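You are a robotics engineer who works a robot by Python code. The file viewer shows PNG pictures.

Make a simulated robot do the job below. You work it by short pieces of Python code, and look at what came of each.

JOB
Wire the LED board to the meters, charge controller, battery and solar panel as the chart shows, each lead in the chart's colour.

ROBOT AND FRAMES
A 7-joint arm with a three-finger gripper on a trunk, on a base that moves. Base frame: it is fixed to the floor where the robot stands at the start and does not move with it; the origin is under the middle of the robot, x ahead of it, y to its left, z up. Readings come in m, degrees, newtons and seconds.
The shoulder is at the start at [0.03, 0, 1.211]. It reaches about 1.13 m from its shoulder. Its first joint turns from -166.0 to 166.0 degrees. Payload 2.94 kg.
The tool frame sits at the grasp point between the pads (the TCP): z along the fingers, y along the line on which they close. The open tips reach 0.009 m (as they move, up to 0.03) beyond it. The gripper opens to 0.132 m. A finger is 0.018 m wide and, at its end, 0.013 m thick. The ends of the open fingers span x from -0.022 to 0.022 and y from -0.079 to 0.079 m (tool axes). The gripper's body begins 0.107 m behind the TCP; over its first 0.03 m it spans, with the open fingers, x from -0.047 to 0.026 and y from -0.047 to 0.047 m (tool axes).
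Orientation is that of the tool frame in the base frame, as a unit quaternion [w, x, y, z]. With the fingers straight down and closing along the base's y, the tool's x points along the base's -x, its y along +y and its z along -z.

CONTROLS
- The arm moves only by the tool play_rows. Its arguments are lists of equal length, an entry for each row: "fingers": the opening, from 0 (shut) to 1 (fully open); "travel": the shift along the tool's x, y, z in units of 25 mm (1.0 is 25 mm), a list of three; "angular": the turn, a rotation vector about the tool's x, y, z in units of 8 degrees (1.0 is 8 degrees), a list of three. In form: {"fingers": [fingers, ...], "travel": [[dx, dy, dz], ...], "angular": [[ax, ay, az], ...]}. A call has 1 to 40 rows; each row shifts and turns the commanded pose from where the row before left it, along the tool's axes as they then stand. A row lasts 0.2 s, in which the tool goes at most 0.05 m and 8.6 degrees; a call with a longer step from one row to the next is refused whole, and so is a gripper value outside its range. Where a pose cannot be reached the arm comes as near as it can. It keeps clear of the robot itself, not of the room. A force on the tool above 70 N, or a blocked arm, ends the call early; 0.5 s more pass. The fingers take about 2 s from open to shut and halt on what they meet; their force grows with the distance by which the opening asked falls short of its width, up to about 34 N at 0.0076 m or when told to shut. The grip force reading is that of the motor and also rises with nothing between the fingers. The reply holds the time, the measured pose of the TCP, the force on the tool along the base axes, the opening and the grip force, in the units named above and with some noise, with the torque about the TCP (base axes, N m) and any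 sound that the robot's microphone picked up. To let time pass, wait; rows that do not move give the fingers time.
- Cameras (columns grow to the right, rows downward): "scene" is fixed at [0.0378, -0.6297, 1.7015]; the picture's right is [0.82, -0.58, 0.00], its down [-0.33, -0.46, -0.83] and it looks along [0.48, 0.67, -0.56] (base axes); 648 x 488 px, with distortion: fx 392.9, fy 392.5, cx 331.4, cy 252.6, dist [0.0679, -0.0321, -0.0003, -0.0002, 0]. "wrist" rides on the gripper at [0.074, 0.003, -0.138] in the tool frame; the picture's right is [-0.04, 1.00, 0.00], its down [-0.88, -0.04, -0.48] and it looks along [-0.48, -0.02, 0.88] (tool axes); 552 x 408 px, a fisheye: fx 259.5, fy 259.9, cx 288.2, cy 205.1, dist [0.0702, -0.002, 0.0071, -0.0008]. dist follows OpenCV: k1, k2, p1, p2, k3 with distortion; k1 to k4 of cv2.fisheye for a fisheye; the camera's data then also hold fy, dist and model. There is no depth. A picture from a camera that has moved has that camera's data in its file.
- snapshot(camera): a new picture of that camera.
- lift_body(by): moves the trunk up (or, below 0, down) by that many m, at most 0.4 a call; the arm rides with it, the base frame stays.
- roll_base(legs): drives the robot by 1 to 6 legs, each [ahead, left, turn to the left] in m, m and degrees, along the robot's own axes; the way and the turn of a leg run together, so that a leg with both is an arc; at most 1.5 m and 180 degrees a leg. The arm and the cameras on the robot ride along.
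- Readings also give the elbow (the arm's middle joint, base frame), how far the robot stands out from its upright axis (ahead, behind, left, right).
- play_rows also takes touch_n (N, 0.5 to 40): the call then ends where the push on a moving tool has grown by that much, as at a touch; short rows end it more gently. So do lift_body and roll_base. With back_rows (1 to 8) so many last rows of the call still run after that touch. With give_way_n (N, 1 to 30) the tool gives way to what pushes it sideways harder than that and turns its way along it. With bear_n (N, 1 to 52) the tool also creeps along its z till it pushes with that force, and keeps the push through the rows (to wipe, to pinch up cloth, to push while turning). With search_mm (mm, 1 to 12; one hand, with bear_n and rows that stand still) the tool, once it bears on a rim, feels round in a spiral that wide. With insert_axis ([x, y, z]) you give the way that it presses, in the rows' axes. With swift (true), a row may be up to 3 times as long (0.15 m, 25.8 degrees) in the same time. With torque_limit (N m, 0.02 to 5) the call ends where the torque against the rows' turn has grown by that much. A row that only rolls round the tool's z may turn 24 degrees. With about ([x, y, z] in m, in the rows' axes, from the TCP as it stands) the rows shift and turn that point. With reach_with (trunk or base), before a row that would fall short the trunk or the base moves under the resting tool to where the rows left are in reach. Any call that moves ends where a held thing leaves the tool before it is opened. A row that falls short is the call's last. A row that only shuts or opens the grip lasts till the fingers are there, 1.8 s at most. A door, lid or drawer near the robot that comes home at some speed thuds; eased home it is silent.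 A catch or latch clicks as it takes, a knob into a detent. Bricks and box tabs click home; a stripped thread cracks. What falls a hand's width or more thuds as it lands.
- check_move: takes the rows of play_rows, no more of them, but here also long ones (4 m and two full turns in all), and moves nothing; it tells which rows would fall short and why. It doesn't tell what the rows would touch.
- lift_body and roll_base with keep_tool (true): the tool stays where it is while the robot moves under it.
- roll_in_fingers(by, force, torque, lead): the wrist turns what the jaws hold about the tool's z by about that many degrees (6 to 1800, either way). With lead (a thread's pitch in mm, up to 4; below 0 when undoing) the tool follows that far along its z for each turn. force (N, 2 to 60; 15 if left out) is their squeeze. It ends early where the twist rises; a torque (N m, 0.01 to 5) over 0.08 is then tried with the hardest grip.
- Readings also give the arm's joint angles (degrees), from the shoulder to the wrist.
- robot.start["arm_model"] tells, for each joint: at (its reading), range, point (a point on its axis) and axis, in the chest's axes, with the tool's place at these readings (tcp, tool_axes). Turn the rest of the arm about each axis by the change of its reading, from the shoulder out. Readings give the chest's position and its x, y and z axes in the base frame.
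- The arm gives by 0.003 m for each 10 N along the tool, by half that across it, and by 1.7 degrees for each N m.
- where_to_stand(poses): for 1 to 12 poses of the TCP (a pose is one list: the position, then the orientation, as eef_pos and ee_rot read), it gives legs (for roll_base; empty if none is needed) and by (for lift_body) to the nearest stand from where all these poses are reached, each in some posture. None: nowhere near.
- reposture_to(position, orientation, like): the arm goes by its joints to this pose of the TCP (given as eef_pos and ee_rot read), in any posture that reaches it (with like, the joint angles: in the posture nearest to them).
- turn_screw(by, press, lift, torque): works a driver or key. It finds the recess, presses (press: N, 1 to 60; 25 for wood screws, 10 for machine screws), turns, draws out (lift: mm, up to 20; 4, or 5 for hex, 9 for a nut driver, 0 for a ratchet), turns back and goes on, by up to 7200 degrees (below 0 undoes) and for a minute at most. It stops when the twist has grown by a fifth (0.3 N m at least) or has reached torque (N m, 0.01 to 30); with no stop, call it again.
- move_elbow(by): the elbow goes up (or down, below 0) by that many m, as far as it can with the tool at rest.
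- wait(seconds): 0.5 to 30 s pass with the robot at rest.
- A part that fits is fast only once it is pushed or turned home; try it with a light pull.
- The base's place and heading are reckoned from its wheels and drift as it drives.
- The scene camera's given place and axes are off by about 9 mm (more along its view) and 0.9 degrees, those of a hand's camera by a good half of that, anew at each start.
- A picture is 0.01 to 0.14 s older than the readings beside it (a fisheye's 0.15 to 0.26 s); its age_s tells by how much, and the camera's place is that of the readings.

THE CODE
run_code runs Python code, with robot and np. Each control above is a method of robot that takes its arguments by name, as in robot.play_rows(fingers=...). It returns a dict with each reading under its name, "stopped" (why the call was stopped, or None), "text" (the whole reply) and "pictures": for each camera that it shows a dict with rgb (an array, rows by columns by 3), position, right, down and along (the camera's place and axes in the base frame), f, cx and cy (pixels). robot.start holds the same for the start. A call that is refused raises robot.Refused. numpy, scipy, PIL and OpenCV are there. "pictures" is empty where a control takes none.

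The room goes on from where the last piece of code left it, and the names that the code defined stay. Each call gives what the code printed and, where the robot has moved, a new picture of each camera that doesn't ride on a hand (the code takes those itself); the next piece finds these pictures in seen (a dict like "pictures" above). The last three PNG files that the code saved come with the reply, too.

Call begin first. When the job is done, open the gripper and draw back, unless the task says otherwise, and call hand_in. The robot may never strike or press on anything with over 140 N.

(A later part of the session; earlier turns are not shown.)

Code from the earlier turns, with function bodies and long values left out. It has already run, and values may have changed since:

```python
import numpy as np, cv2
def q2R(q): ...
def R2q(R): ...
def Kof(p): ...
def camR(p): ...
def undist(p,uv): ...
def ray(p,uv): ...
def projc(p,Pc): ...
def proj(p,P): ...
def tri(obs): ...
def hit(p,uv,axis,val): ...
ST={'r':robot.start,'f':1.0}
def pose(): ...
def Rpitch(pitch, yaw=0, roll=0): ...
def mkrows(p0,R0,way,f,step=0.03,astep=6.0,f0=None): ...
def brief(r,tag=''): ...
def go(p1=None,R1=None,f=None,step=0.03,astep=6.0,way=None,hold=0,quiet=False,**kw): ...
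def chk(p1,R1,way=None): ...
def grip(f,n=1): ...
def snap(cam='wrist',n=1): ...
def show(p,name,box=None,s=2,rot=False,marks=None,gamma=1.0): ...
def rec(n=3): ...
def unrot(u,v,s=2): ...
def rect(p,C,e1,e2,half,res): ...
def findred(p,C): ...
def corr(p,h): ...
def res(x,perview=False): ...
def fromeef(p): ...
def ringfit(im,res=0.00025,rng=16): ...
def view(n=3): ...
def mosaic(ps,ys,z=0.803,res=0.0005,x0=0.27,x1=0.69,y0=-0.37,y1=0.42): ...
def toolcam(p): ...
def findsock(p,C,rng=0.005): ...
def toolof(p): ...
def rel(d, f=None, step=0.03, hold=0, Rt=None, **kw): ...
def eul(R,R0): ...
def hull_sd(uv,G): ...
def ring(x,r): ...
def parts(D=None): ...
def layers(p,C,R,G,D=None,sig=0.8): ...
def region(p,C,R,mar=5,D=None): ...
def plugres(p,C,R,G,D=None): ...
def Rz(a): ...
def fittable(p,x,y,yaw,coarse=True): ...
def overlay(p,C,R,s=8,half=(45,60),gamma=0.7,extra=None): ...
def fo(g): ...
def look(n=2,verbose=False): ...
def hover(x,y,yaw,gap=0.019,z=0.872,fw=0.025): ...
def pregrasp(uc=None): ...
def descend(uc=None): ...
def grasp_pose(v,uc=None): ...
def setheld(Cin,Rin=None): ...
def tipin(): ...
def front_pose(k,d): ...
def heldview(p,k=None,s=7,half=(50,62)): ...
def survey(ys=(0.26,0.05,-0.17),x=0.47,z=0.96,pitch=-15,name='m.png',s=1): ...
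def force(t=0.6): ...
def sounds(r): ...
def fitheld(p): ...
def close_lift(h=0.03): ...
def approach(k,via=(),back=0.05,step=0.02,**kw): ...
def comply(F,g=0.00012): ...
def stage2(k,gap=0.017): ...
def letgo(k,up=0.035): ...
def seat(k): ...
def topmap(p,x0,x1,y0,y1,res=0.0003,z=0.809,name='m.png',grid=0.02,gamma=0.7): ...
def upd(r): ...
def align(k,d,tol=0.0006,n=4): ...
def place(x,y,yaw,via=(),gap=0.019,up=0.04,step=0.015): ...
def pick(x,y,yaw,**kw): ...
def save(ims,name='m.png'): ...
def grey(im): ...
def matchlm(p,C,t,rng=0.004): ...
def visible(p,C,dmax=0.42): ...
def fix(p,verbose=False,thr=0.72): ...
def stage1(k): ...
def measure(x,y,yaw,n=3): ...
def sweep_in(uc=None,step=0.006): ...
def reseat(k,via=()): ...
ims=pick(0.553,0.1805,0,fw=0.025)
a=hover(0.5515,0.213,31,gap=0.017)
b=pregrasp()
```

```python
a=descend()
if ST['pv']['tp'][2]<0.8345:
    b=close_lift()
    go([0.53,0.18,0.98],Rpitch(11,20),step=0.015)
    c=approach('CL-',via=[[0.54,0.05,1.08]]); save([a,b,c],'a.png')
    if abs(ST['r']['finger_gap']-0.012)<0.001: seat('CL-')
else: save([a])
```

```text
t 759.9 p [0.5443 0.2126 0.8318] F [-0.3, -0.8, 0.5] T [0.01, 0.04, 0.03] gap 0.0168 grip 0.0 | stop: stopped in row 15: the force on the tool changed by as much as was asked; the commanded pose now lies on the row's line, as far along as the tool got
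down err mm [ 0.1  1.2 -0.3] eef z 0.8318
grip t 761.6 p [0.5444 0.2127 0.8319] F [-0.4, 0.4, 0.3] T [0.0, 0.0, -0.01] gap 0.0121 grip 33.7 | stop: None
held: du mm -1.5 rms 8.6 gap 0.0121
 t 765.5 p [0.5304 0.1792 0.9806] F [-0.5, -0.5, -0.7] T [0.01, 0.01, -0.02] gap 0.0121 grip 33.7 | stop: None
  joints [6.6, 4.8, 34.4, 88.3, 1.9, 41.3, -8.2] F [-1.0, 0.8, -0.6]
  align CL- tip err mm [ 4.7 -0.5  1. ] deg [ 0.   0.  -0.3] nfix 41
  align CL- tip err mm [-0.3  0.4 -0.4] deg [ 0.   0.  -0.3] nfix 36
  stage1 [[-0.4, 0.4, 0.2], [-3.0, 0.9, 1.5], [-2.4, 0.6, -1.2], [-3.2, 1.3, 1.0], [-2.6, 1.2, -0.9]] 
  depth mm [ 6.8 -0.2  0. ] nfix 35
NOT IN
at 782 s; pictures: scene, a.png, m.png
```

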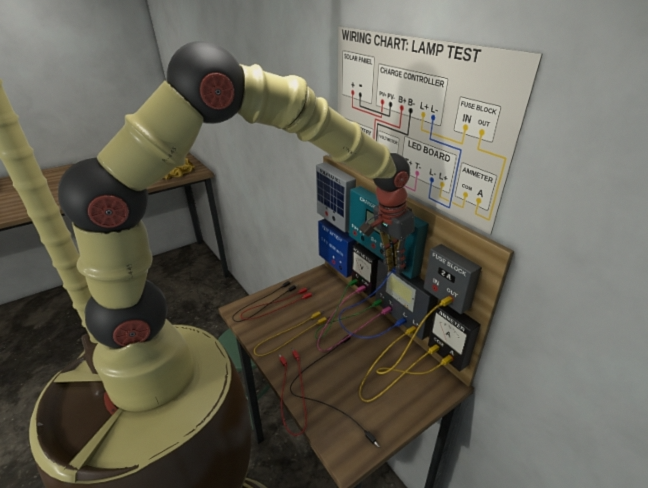

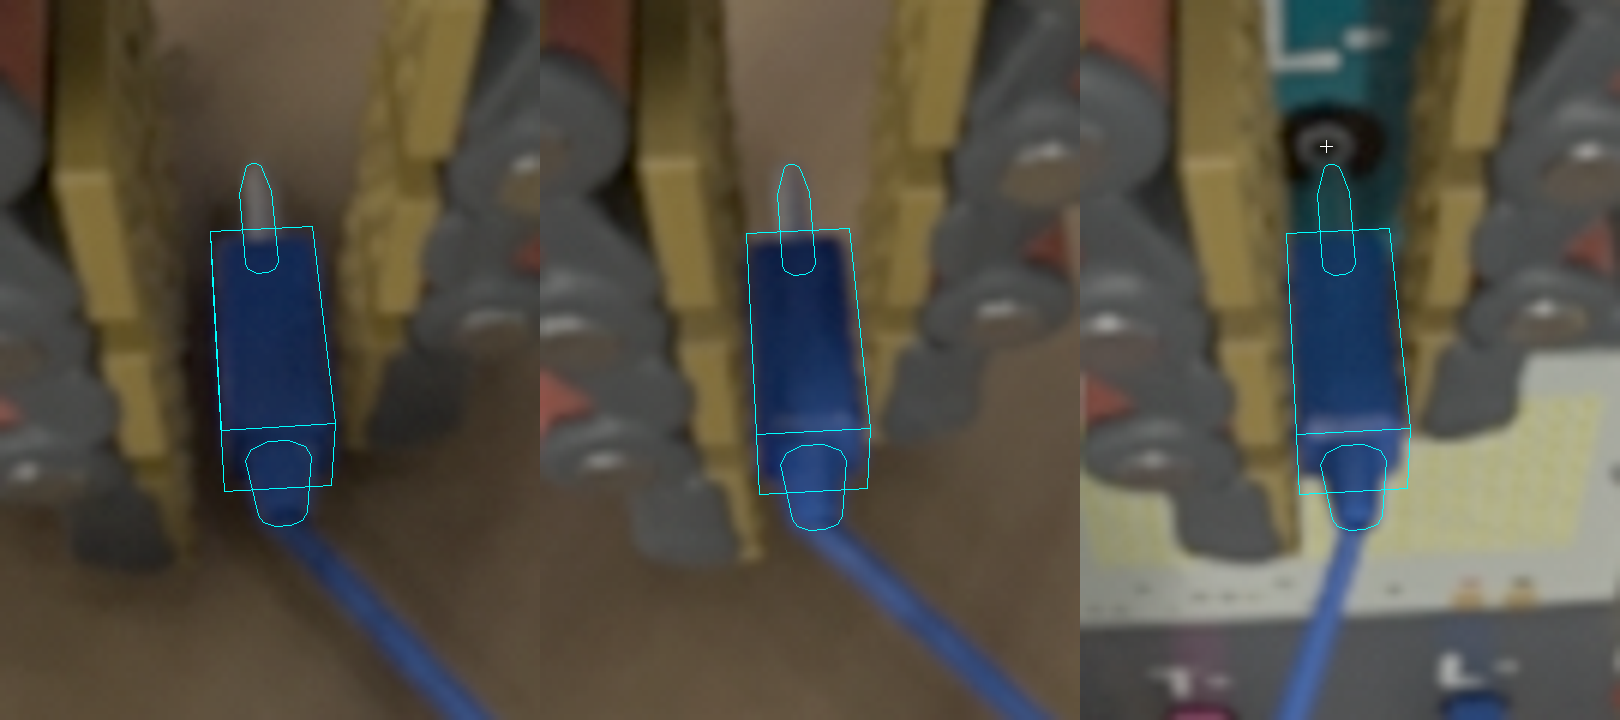

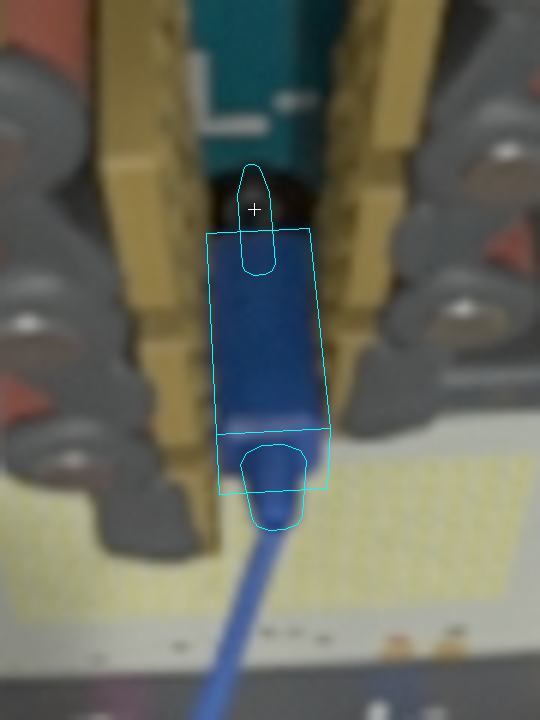

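```python
def finish(k,more=0.003):
    rel([more,0,0],step=0.001,quiet=True); ST['F']=force(0.7)[0]; p=look(2); print(ST['F'],(p['tp']-front_pose(k,0)[0])*1000)
    b=stage2(k); c=letgo(k); save([b,c])
finish('CL-')
go(way=[(np.array([0.56,-0.03,1.15]),Rpitch(11)),(np.array([0.47,0.08,1.08]),Rpitch(0))],f=fo(0.1)); p=look(3); show(p,'w.png',rot=True,s=2.5,gamma=0.8)
show(snap('scene',3),'s.png',(215,230,495,480),5,gamma=0.7)
```

```text
[-6.4  2.7  1. ] [ 9.6504 -0.2342  0.0681]
grip t 785.8 p [ 0.6486 -0.0635  1.1026] F [-1.9, -0.3, 2.3] T [0.11, 0.03, 0.04] gap 0.0171 grip 0.1 | stop: None
grip t 788.8 p [ 0.6386 -0.0629  1.1003] F [0.7, 2.1, -0.4] T [0.07, 0.03, 0.12] gap 0.0121 grip 33.7 | stop: None
   HEARD snap t 795.8
  stage2 [(-4.0, 0.6386), (-8.1, 0.6396), (-9.1, 0.6406), (-7.0, 0.6416), (-8.5, 0.6438), (-9.0, 0.6452), (-13.1, 0.6453), (-15.3, 0.6454), (-18.7, 0.6455)] F [-18.7  -0.3   4. ] 
  finger clearance mm 4.4 gap 0.0121
grip t 804.0 p [ 0.644  -0.0638  1.1015] F [0.9, -0.4, 0.3] T [-0.02, 0.0, 0.02] gap 0.0189 grip 0.0 | stop: None
 t 808.2 p [0.4693 0.08   1.0787] F [0.1, 0.7, 0.1] T [0.03, 0.0, 0.02] gap 0.1 grip 0.0 | stop: None
at 809 s; pictures: scene, m.png, w.png, s.png
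```

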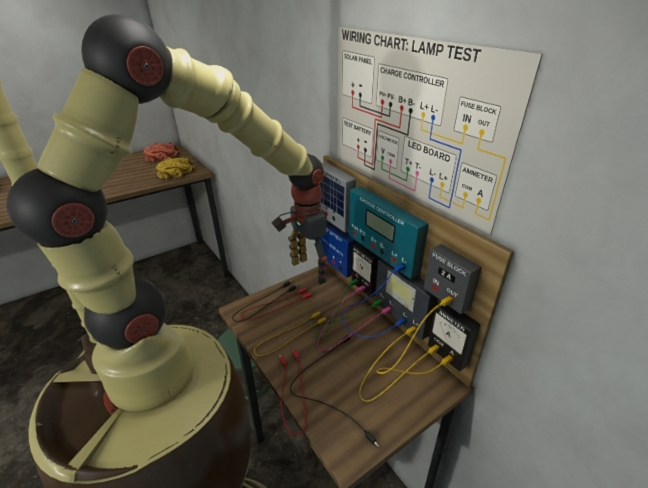

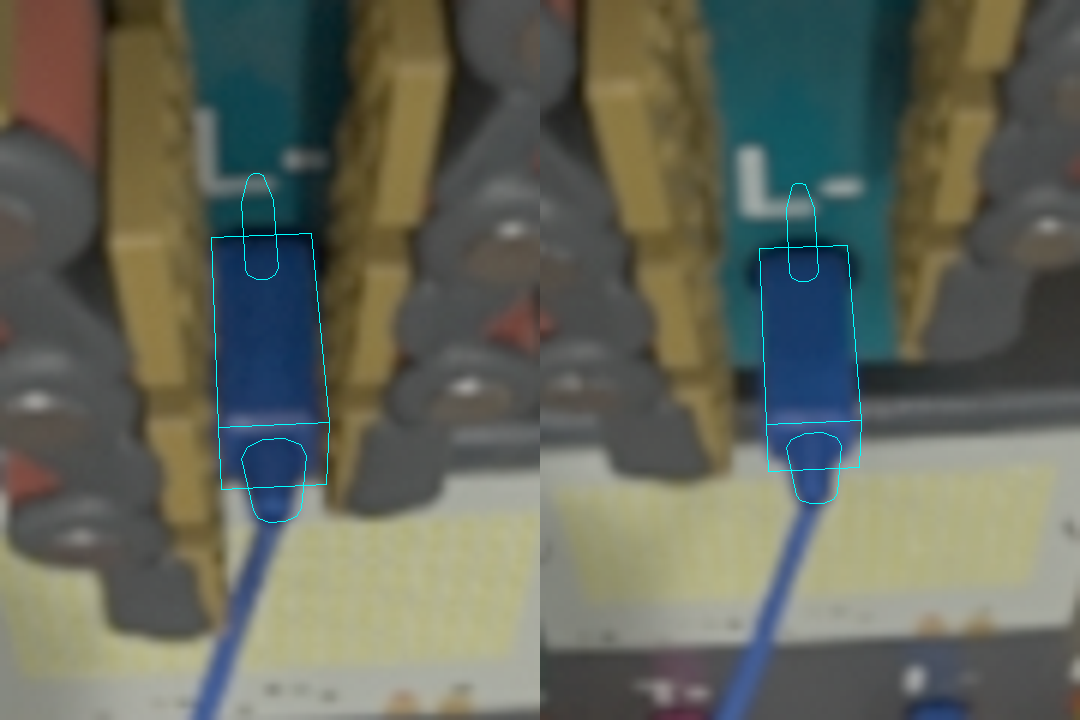

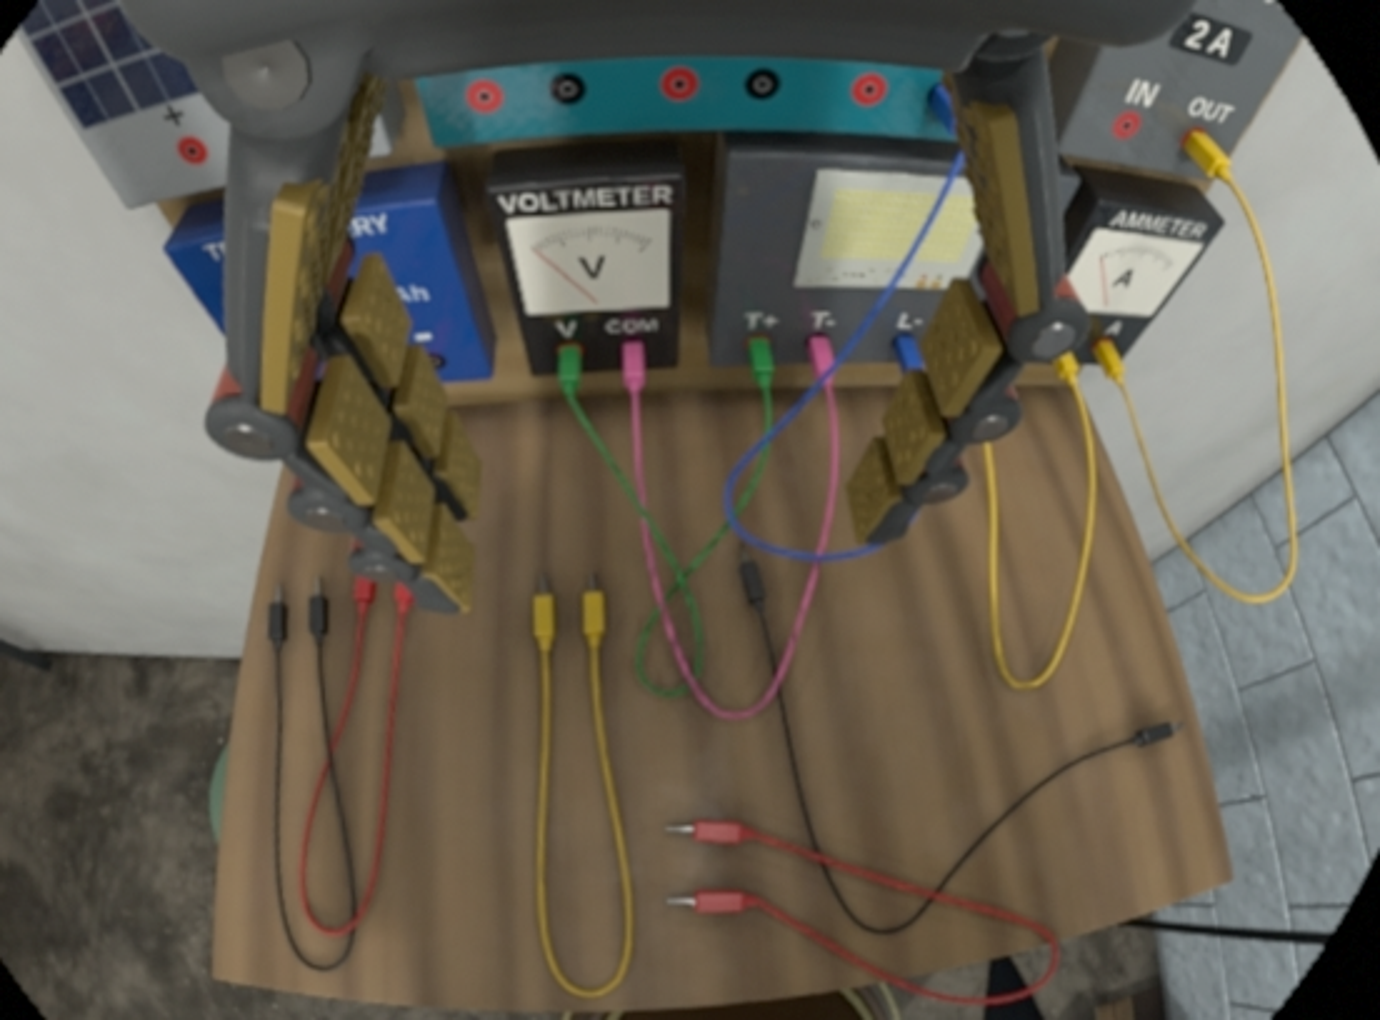

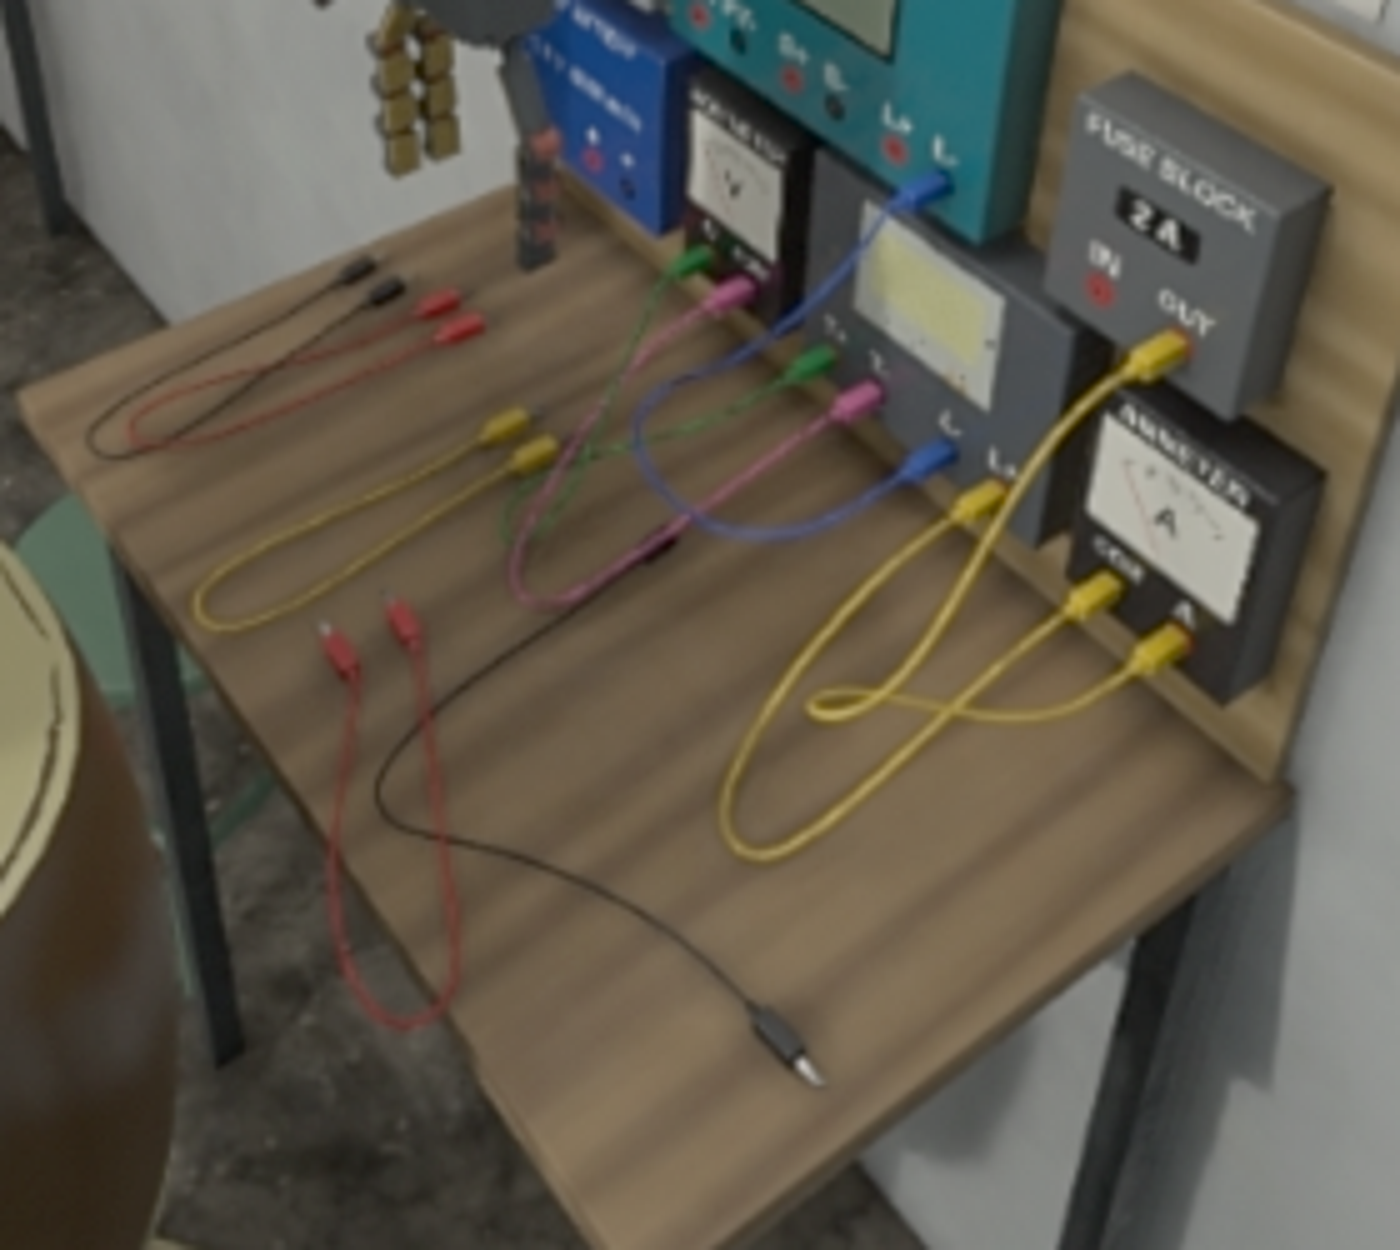

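```python
go([0.55,0.155,0.96],Rpitch(11),f=fo(0.019),hold=3)
ims=pick(0.534,0.1525,1,fw=0.025)
if ims:
    go([0.52,0.155,0.98],Rpitch(11),step=0.015); s1_=snap('scene',2)
    go([0.54,0.13,1.11],Rpitch(11),step=0.012); s2_=snap('scene',2)
    ims.append(approach('CL+',via=[[0.57,0.0,1.115]],back=0.04,step=0.012)); save(ims,'a.png'); show(ST['pv'],'w.png',rot=True,gamma=0.8)
    save([np.array(show(s,None,(240,250,400,400),3.5,gamma=0.7)) for s in (s1_,s2_,snap('scene',3))],'s.png')
```

```text
t 810.7 p [0.5514 0.1565 0.9599] F [-0.2, -0.4, 0.6] T [-0.01, 0.03, -0.03] gap 0.019 grip 0.0 | stop: None
plug [0.5331 0.1526 1.5067] rms 4.8 nfix 6
pregrasp err mm [ 1.1 -0.2 -0.5] nfix 2
 t 817.5 p [0.5241 0.1529 0.8328] F [-0.9, -0.4, 2.7] T [0.03, 0.06, 0.04] gap 0.019 grip 0.0 | stop: stopped in row 14: the force on the tool changed by as much as was asked; the commanded pose now lies on the row's line, as far along as the tool got
down err mm [ 1.9 -1.4 -0.2] eef z 0.8332
grip t 819.2 p [0.5238 0.1548 0.8332] F [0.3, -1.1, -0.3] T [-0.01, 0.01, 0.03] gap 0.0123 grip 34.1 | stop: None
held: du mm 0.5 rms 5.4 gap 0.0123
 t 822.7 p [0.5193 0.1555 0.9793] F [0.3, 1.1, 0.4] T [0.0, -0.02, 0.01] gap 0.0123 grip 33.7 | stop: None
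 t 825.4 p [0.5405 0.1294 1.1127] F [0.3, 0.4, -0.1] T [-0.01, -0.01, -0.02] gap 0.0123 grip 34.1 | stop: None
  joints [2.8, 4.2, 34.0, 89.9, 1.3, 40.1, -4.1] F [-0.1, -0.1, -0.8]
  align CL+ tip err mm [ 5.6 -1.7  0.1] deg [-0.2  0.6 -0.4] nfix 35
  align CL+ tip err mm [-0.4  0.4 -0.4] deg [-0.2  0.6 -0.4] nfix 37
at 833 s; pictures: scene, a.png, w.png, s.png
```

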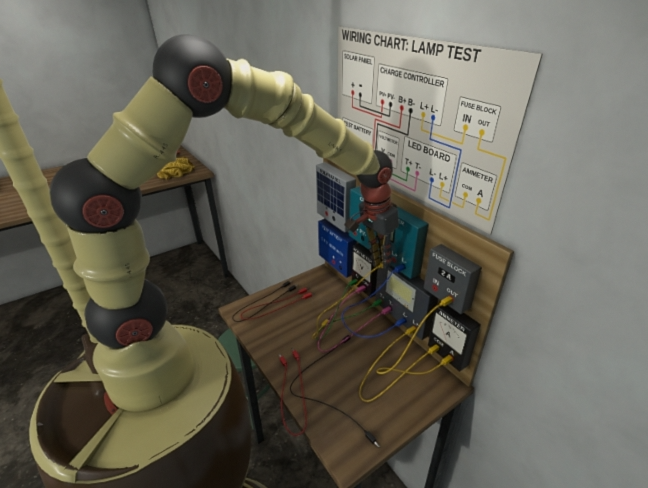

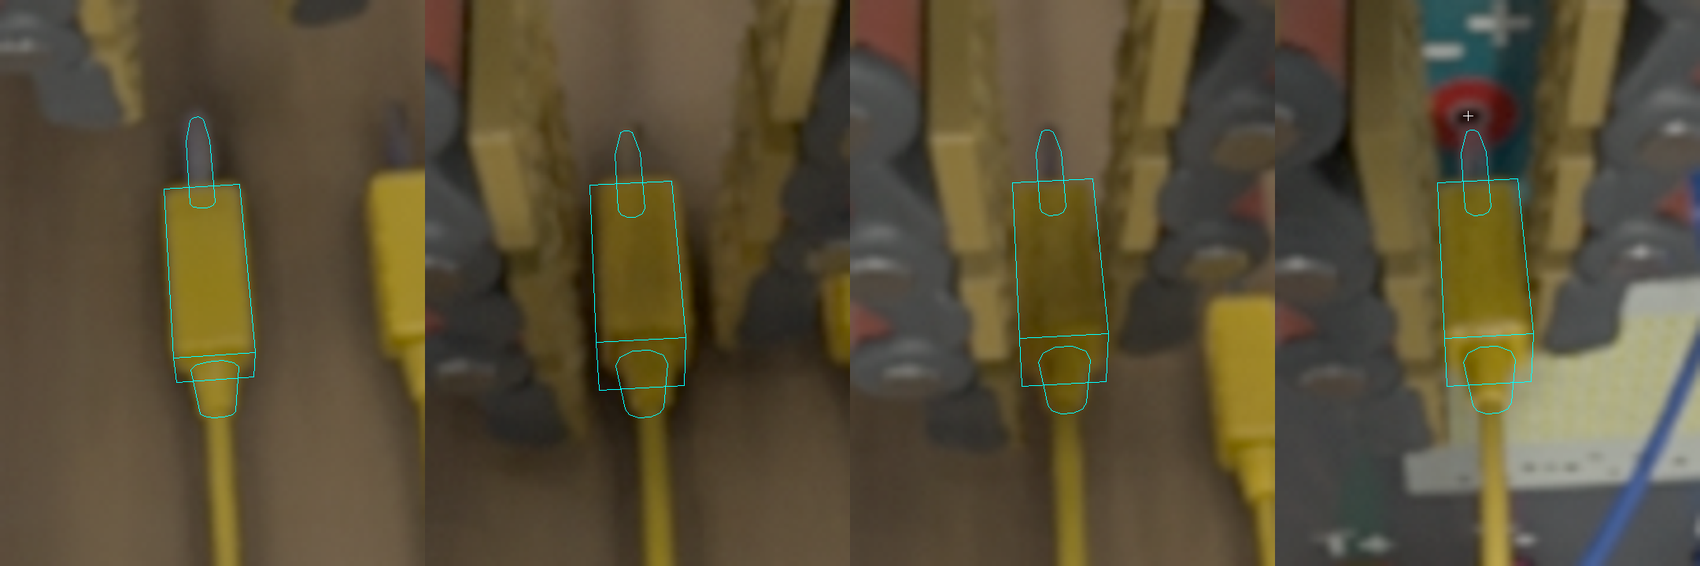

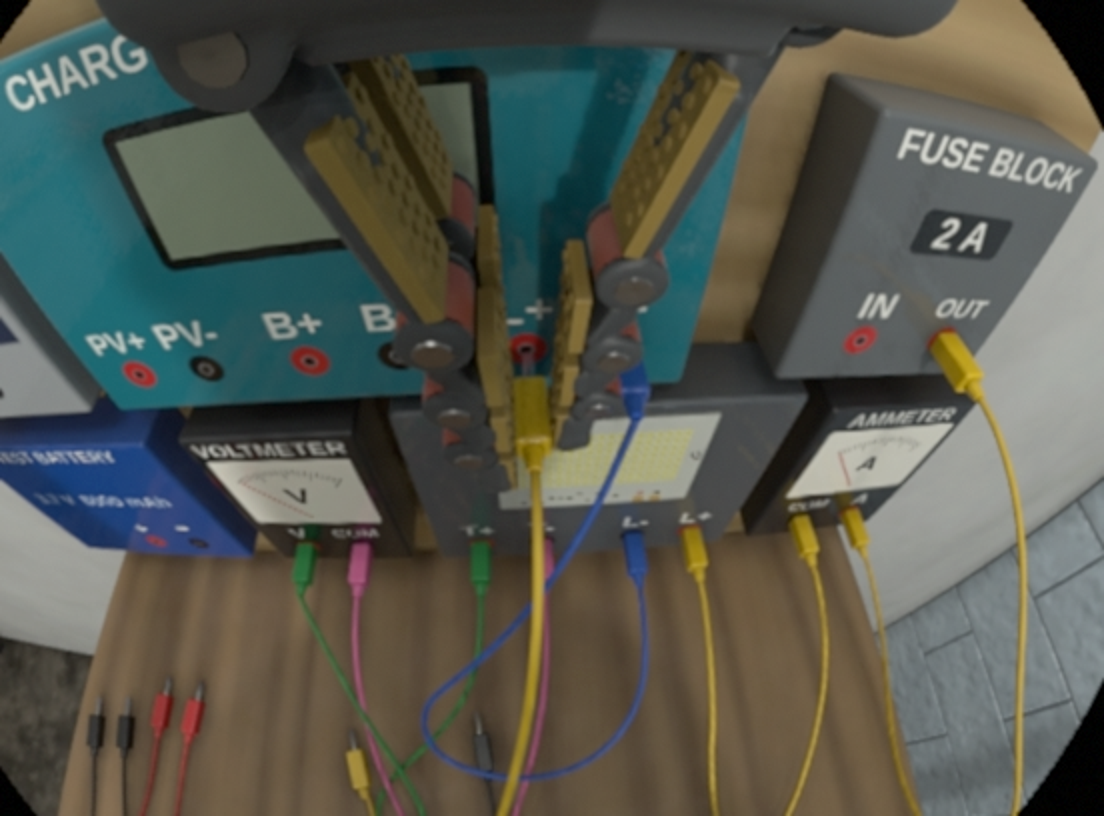

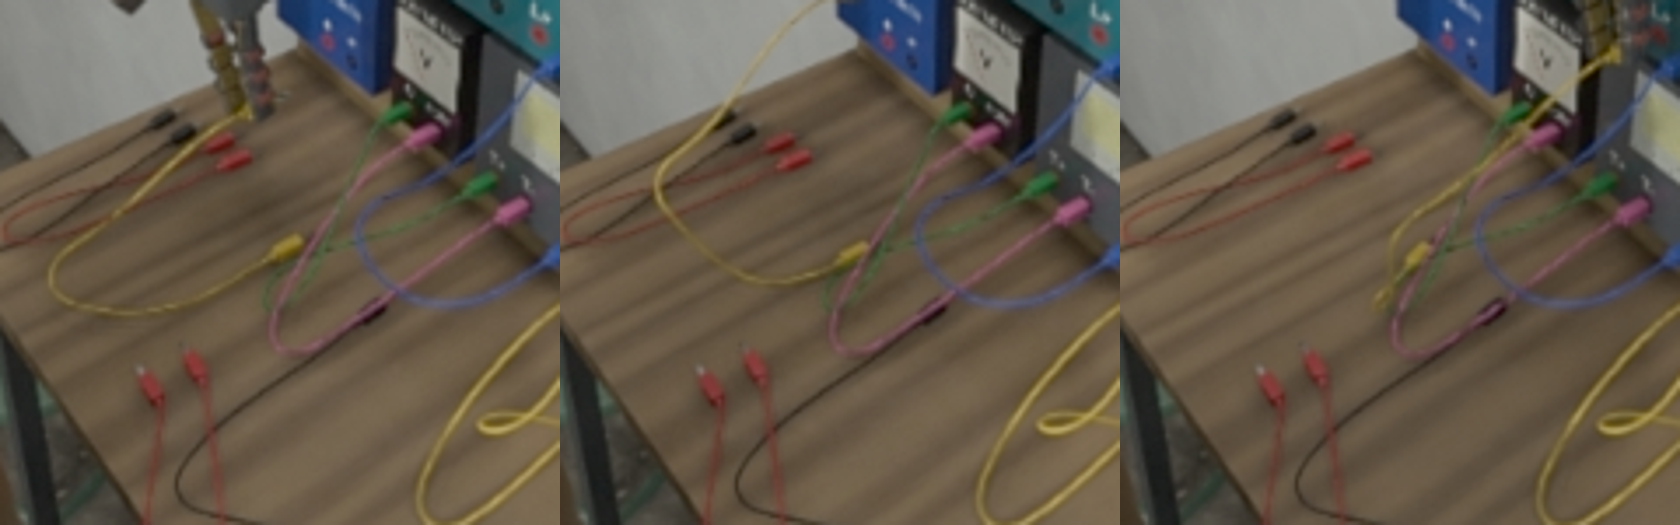

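```python
def seat(k):
    ok,a=stage1(k)
    if not ok and ST['dep']>0.005 and ST['F'][0]>-6:
        rel([0.003,0,0],step=0.001,quiet=True); ST['F']=force(0.7)[0]; p=look(2); dep=(p['tp']-front_pose(k,0)[0])[0]; ok=dep>0.007; print('more',ST['F'],dep)
    if not ok: print('NOT IN'); save([a]); return False
    b=stage2(k); c=letgo(k); save([a,b,c]); return True
if seat('CL+'):
    go(way=[(np.array([0.58,0.05,1.15]),Rpitch(11)),(np.array([0.53,0.2,1.08]),Rpitch(5)),(np.array([0.54,0.2,0.93]),Rpitch(0))]); pA=look(3); show(pA,'w.png',rot=True,s=2.5,gamma=0.8)
    topmap(pA,0.40,0.62,-0.02,0.25,name='t.png')
```

```text
stage1 [[-1.2, 1.4, -0.5], [-2.4, 3.7, -1.4], [-2.5, 1.9, 0.9], [-4.2, 2.2, 0.2], [-1.0, 0.9, -0.9], [-4.7, -0.7, 1.0]] 
  depth mm [ 9.1 -0.4 -1. ] nfix 37
grip t 846.5 p [ 0.6469 -0.0253  1.102 ] F [0.1, 0.6, -0.1] T [0.02, -0.06, 0.01] gap 0.0174 grip 0.0 | stop: None
grip t 848.5 p [ 0.6417 -0.0269  1.0999] F [0.6, 0.0, 0.0] T [0.0, 0.0, 0.0] gap 0.0122 grip 33.9 | stop: None
   HEARD snap t 855.3
  stage2 [(-1.9, 0.6417), (-6.0, 0.642), (-8.6, 0.6431), (-10.0, 0.6431), (-4.6, 0.6453), (-7.5, 0.6455), (-10.3, 0.6465), (-13.6, 0.6466), (-17.7, 0.6467)] F [-17.7   0.    4.1] 
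  finger clearance mm 2.9 gap 0.0122
grip t 863.8 p [ 0.6457 -0.0261  1.0989] F [-0.5, 0.3, 0.0] T [-0.02, -0.01, 0.01] gap 0.0185 grip 0.1 | stop: None
 t 869.2 p [0.5413 0.2005 0.928 ] F [-0.3, 0.2, -0.1] T [0.02, 0.02, -0.02] gap 0.0185 grip 0.1 | stop: None
map: x=0.6201-row*0.0003, y=0.2500-col*0.0003
at 870 s; pictures: scene, m.png, w.png, t.png
```

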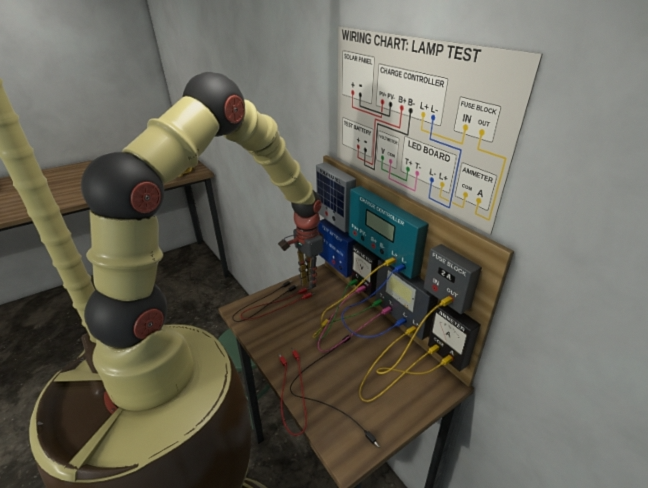

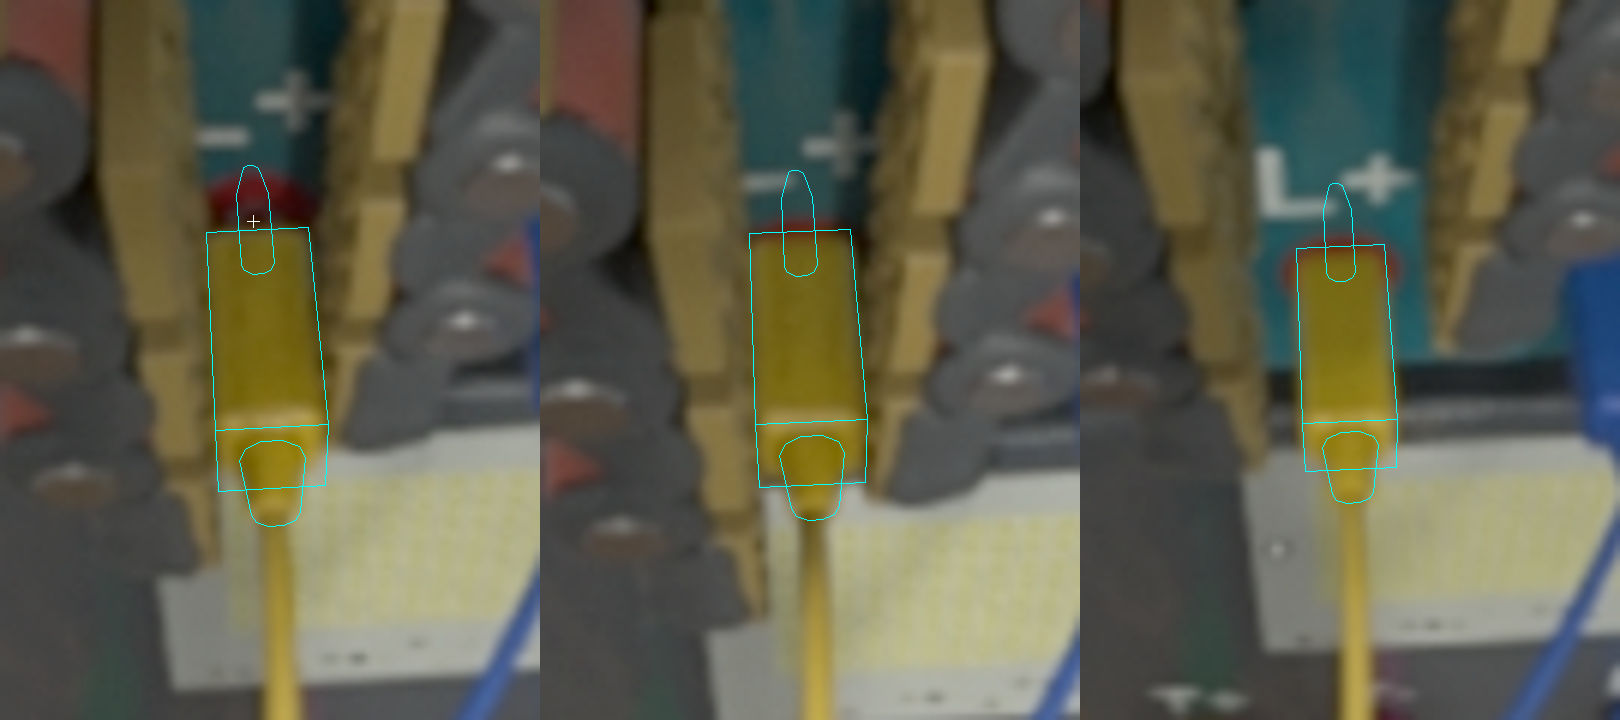

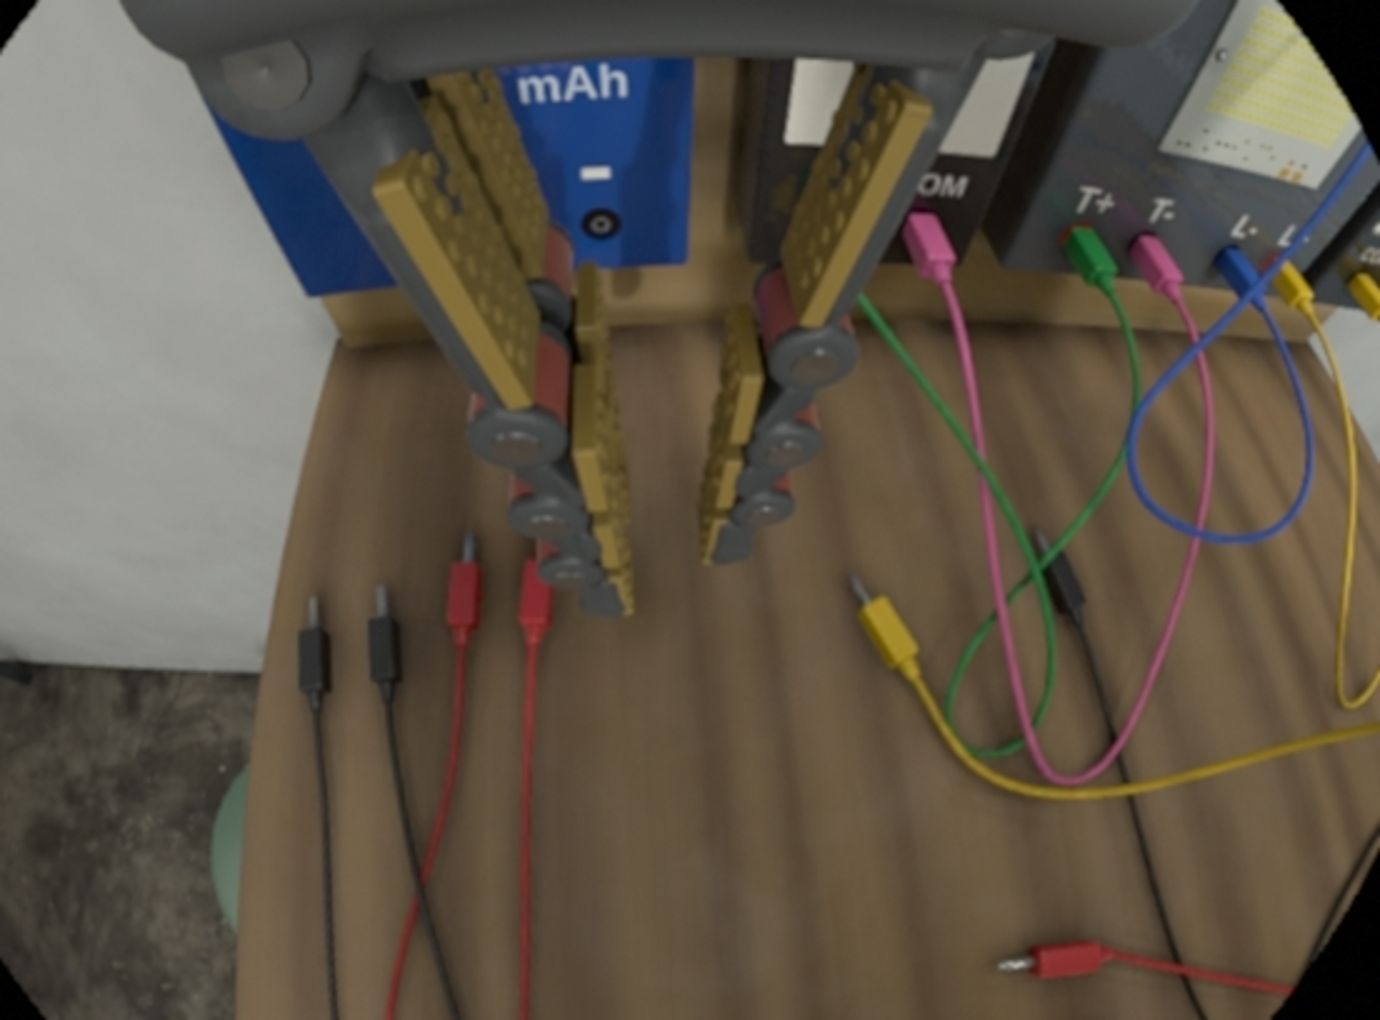

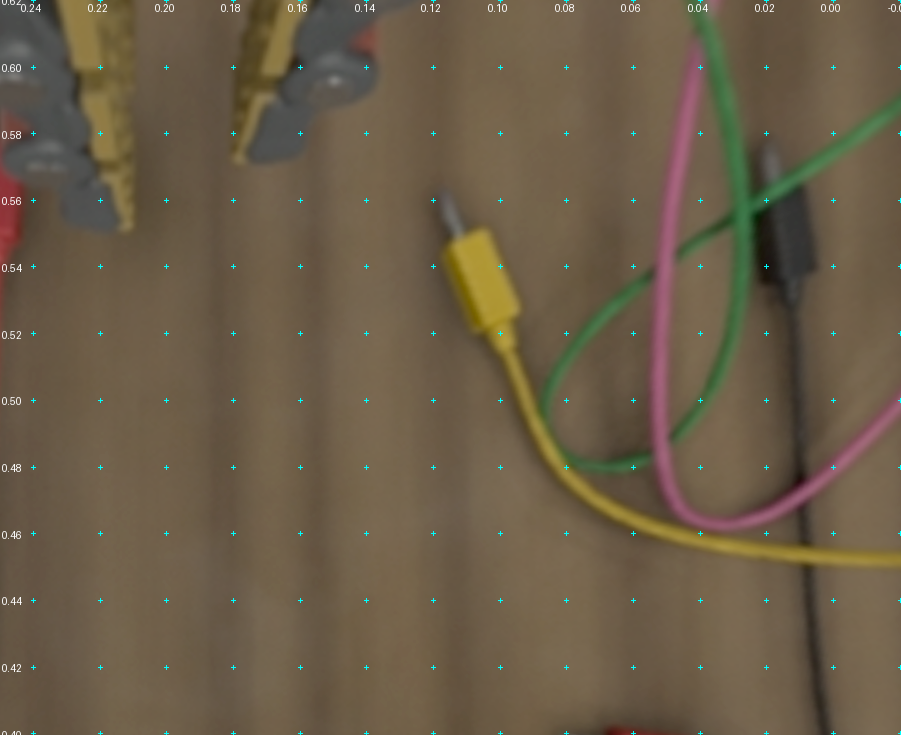

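```python
go([0.53,0.165,0.875],Rpitch(11,22),f=fo(0.019),hold=1)
a=measure(0.536,0.105,22); b=sweep_in(); v=ST['plug']; c=measure(*v); save([a,b,c]); show(ST['pv'],'w.png',rot=True,gamma=0.8)
```

```text
t 871.0 p [0.5293 0.1635 0.8764] F [0.0, -0.2, 0.2] T [0.02, 0.01, -0.02] gap 0.0185 grip 0.1 | stop: None
plug [ 0.5363  0.1055 23.1979] rms 6.2 nfix 8
F [0.7, -0.1, -0.2] pregrasp err mm [-0.1  0.2  0.2] nfix 2
plug [ 0.5368  0.1056 22.7734] rms 4.9 nfix 2
at 876 s; pictures: scene, m.png, w.png
```

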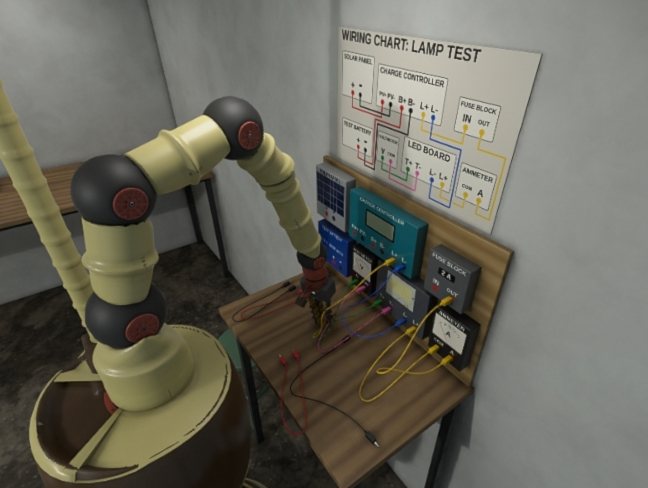

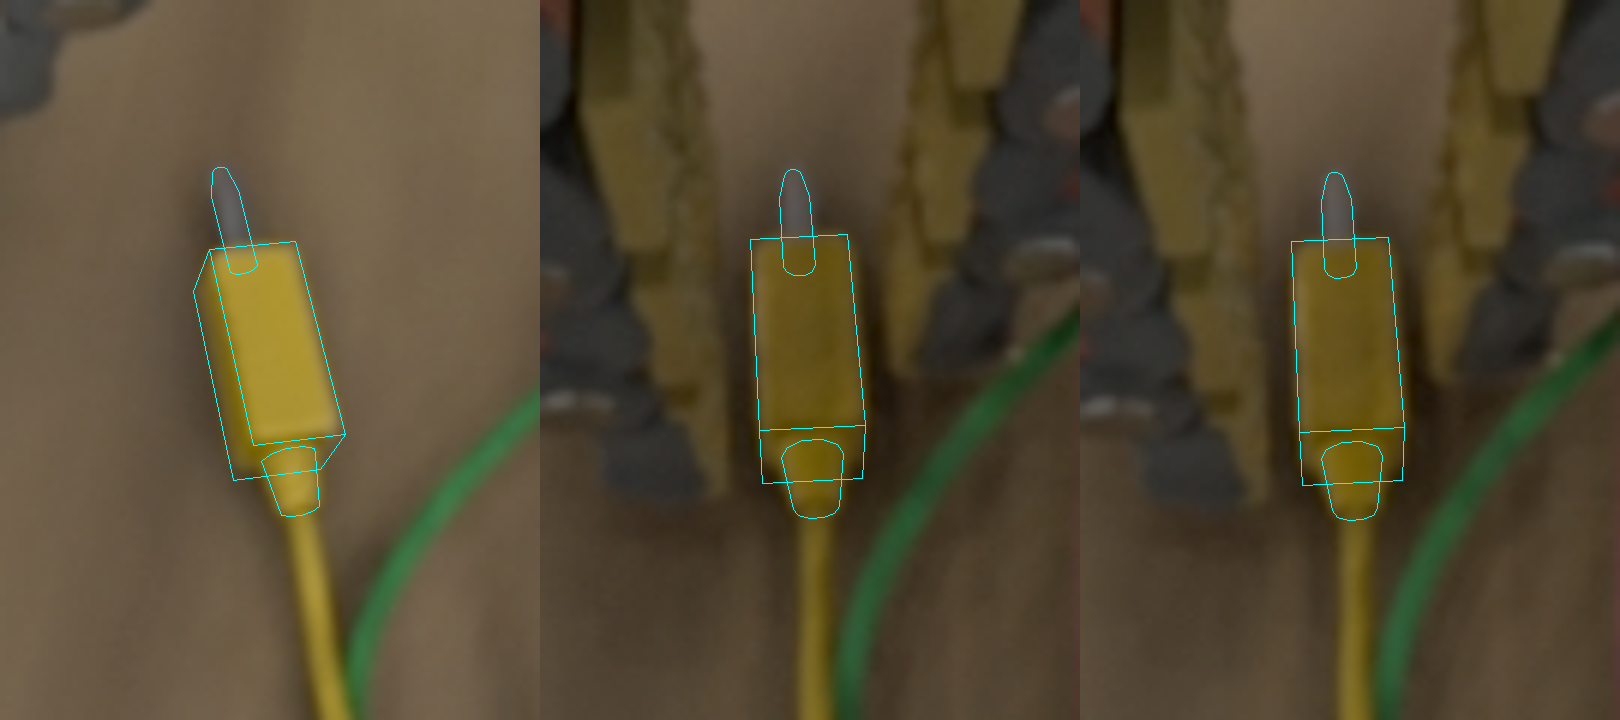

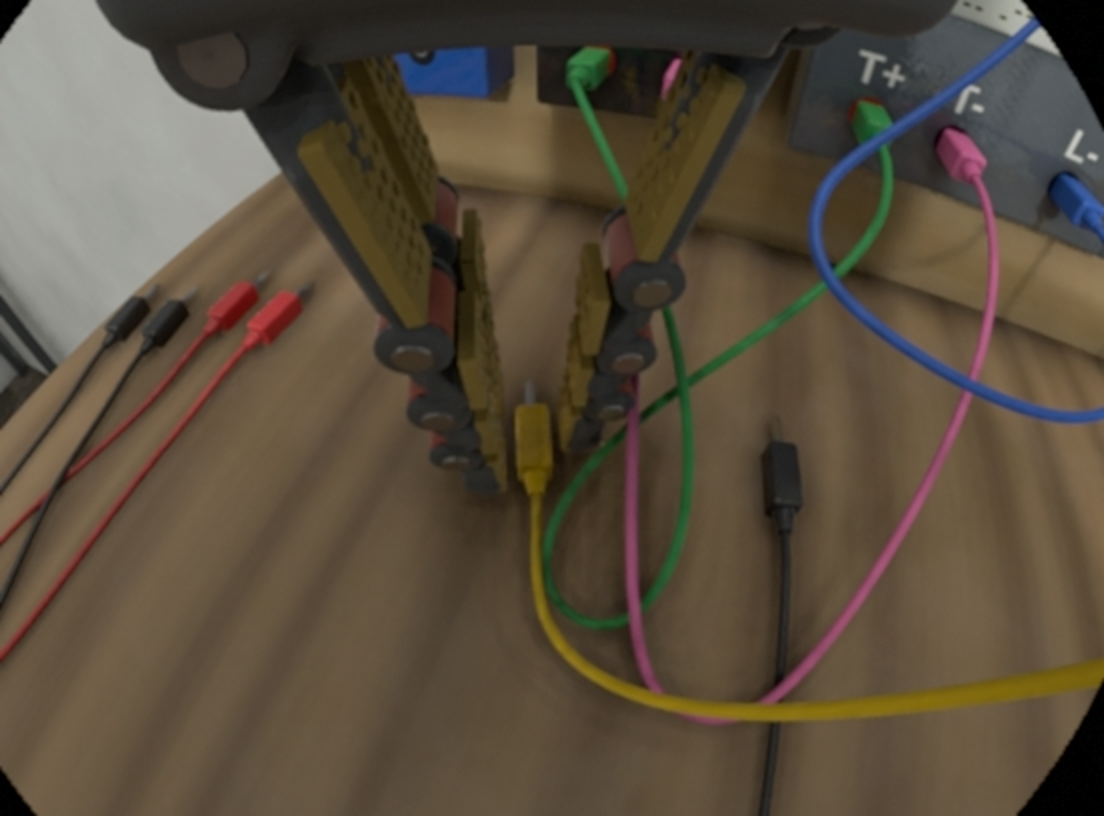

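```python
a=descend()
if ST['pv']['tp'][2]<0.8348:
    b=close_lift(0.02)
    go(way=[(np.array([0.53,0.135,0.89]),Rpitch(11,20)),(np.array([0.55,0.14,1.0]),Rpitch(11,10)),(np.array([0.59,0.10,1.13]),Rpitch(11))],step=0.015)
    c=approach('IN',via=[[0.60,0.02,1.16],[0.60,-0.16,1.16],[0.605,-0.173,1.13]],back=0.02,step=0.015); save([a,b,c],'a.png'); show(ST['pv'],'w.png',rot=True,gamma=0.8)
    show(snap('scene',3),'s.png',(215,230,495,480),5,gamma=0.7)
else: save([a])
```

```text
t 879.9 p [0.526  0.1025 0.8339] F [-0.6, 1.0, 2.0] T [0.07, 0.03, -0.01] gap 0.0185 grip 0.0 | stop: stopped in row 16: the force on the tool changed by as much as was asked; the commanded pose now lies on the row's line, as far along as the tool got
down err mm [-0.5 -0.3  0. ] eef z 0.833
grip t 881.5 p [0.5253 0.1053 0.8325] F [-0.7, -0.2, 0.1] T [-0.03, -0.02, -0.01] gap 0.0117 grip 33.9 | stop: None
held: du mm 1.0 rms 5.1 gap 0.0117
 t 887.8 p [0.5904 0.1    1.1303] F [-0.9, -0.5, -1.3] T [0.01, 0.01, 0.02] gap 0.0117 grip 33.8 | stop: None
  joints [17.7, 8.3, 31.8, 86.6, 5.0, 42.5, -21.2] F [0.0, -0.2, -0.6]
  align IN tip err mm [ 6.1 -0.6  0. ] deg [ 0.1  0.2 -0.2] nfix 25
  align IN tip err mm [ 1.   0.2 -0.4] deg [ 0.1  0.2 -0.2] nfix 24
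at 896 s; pictures: scene, a.png, w.png, s.png
```

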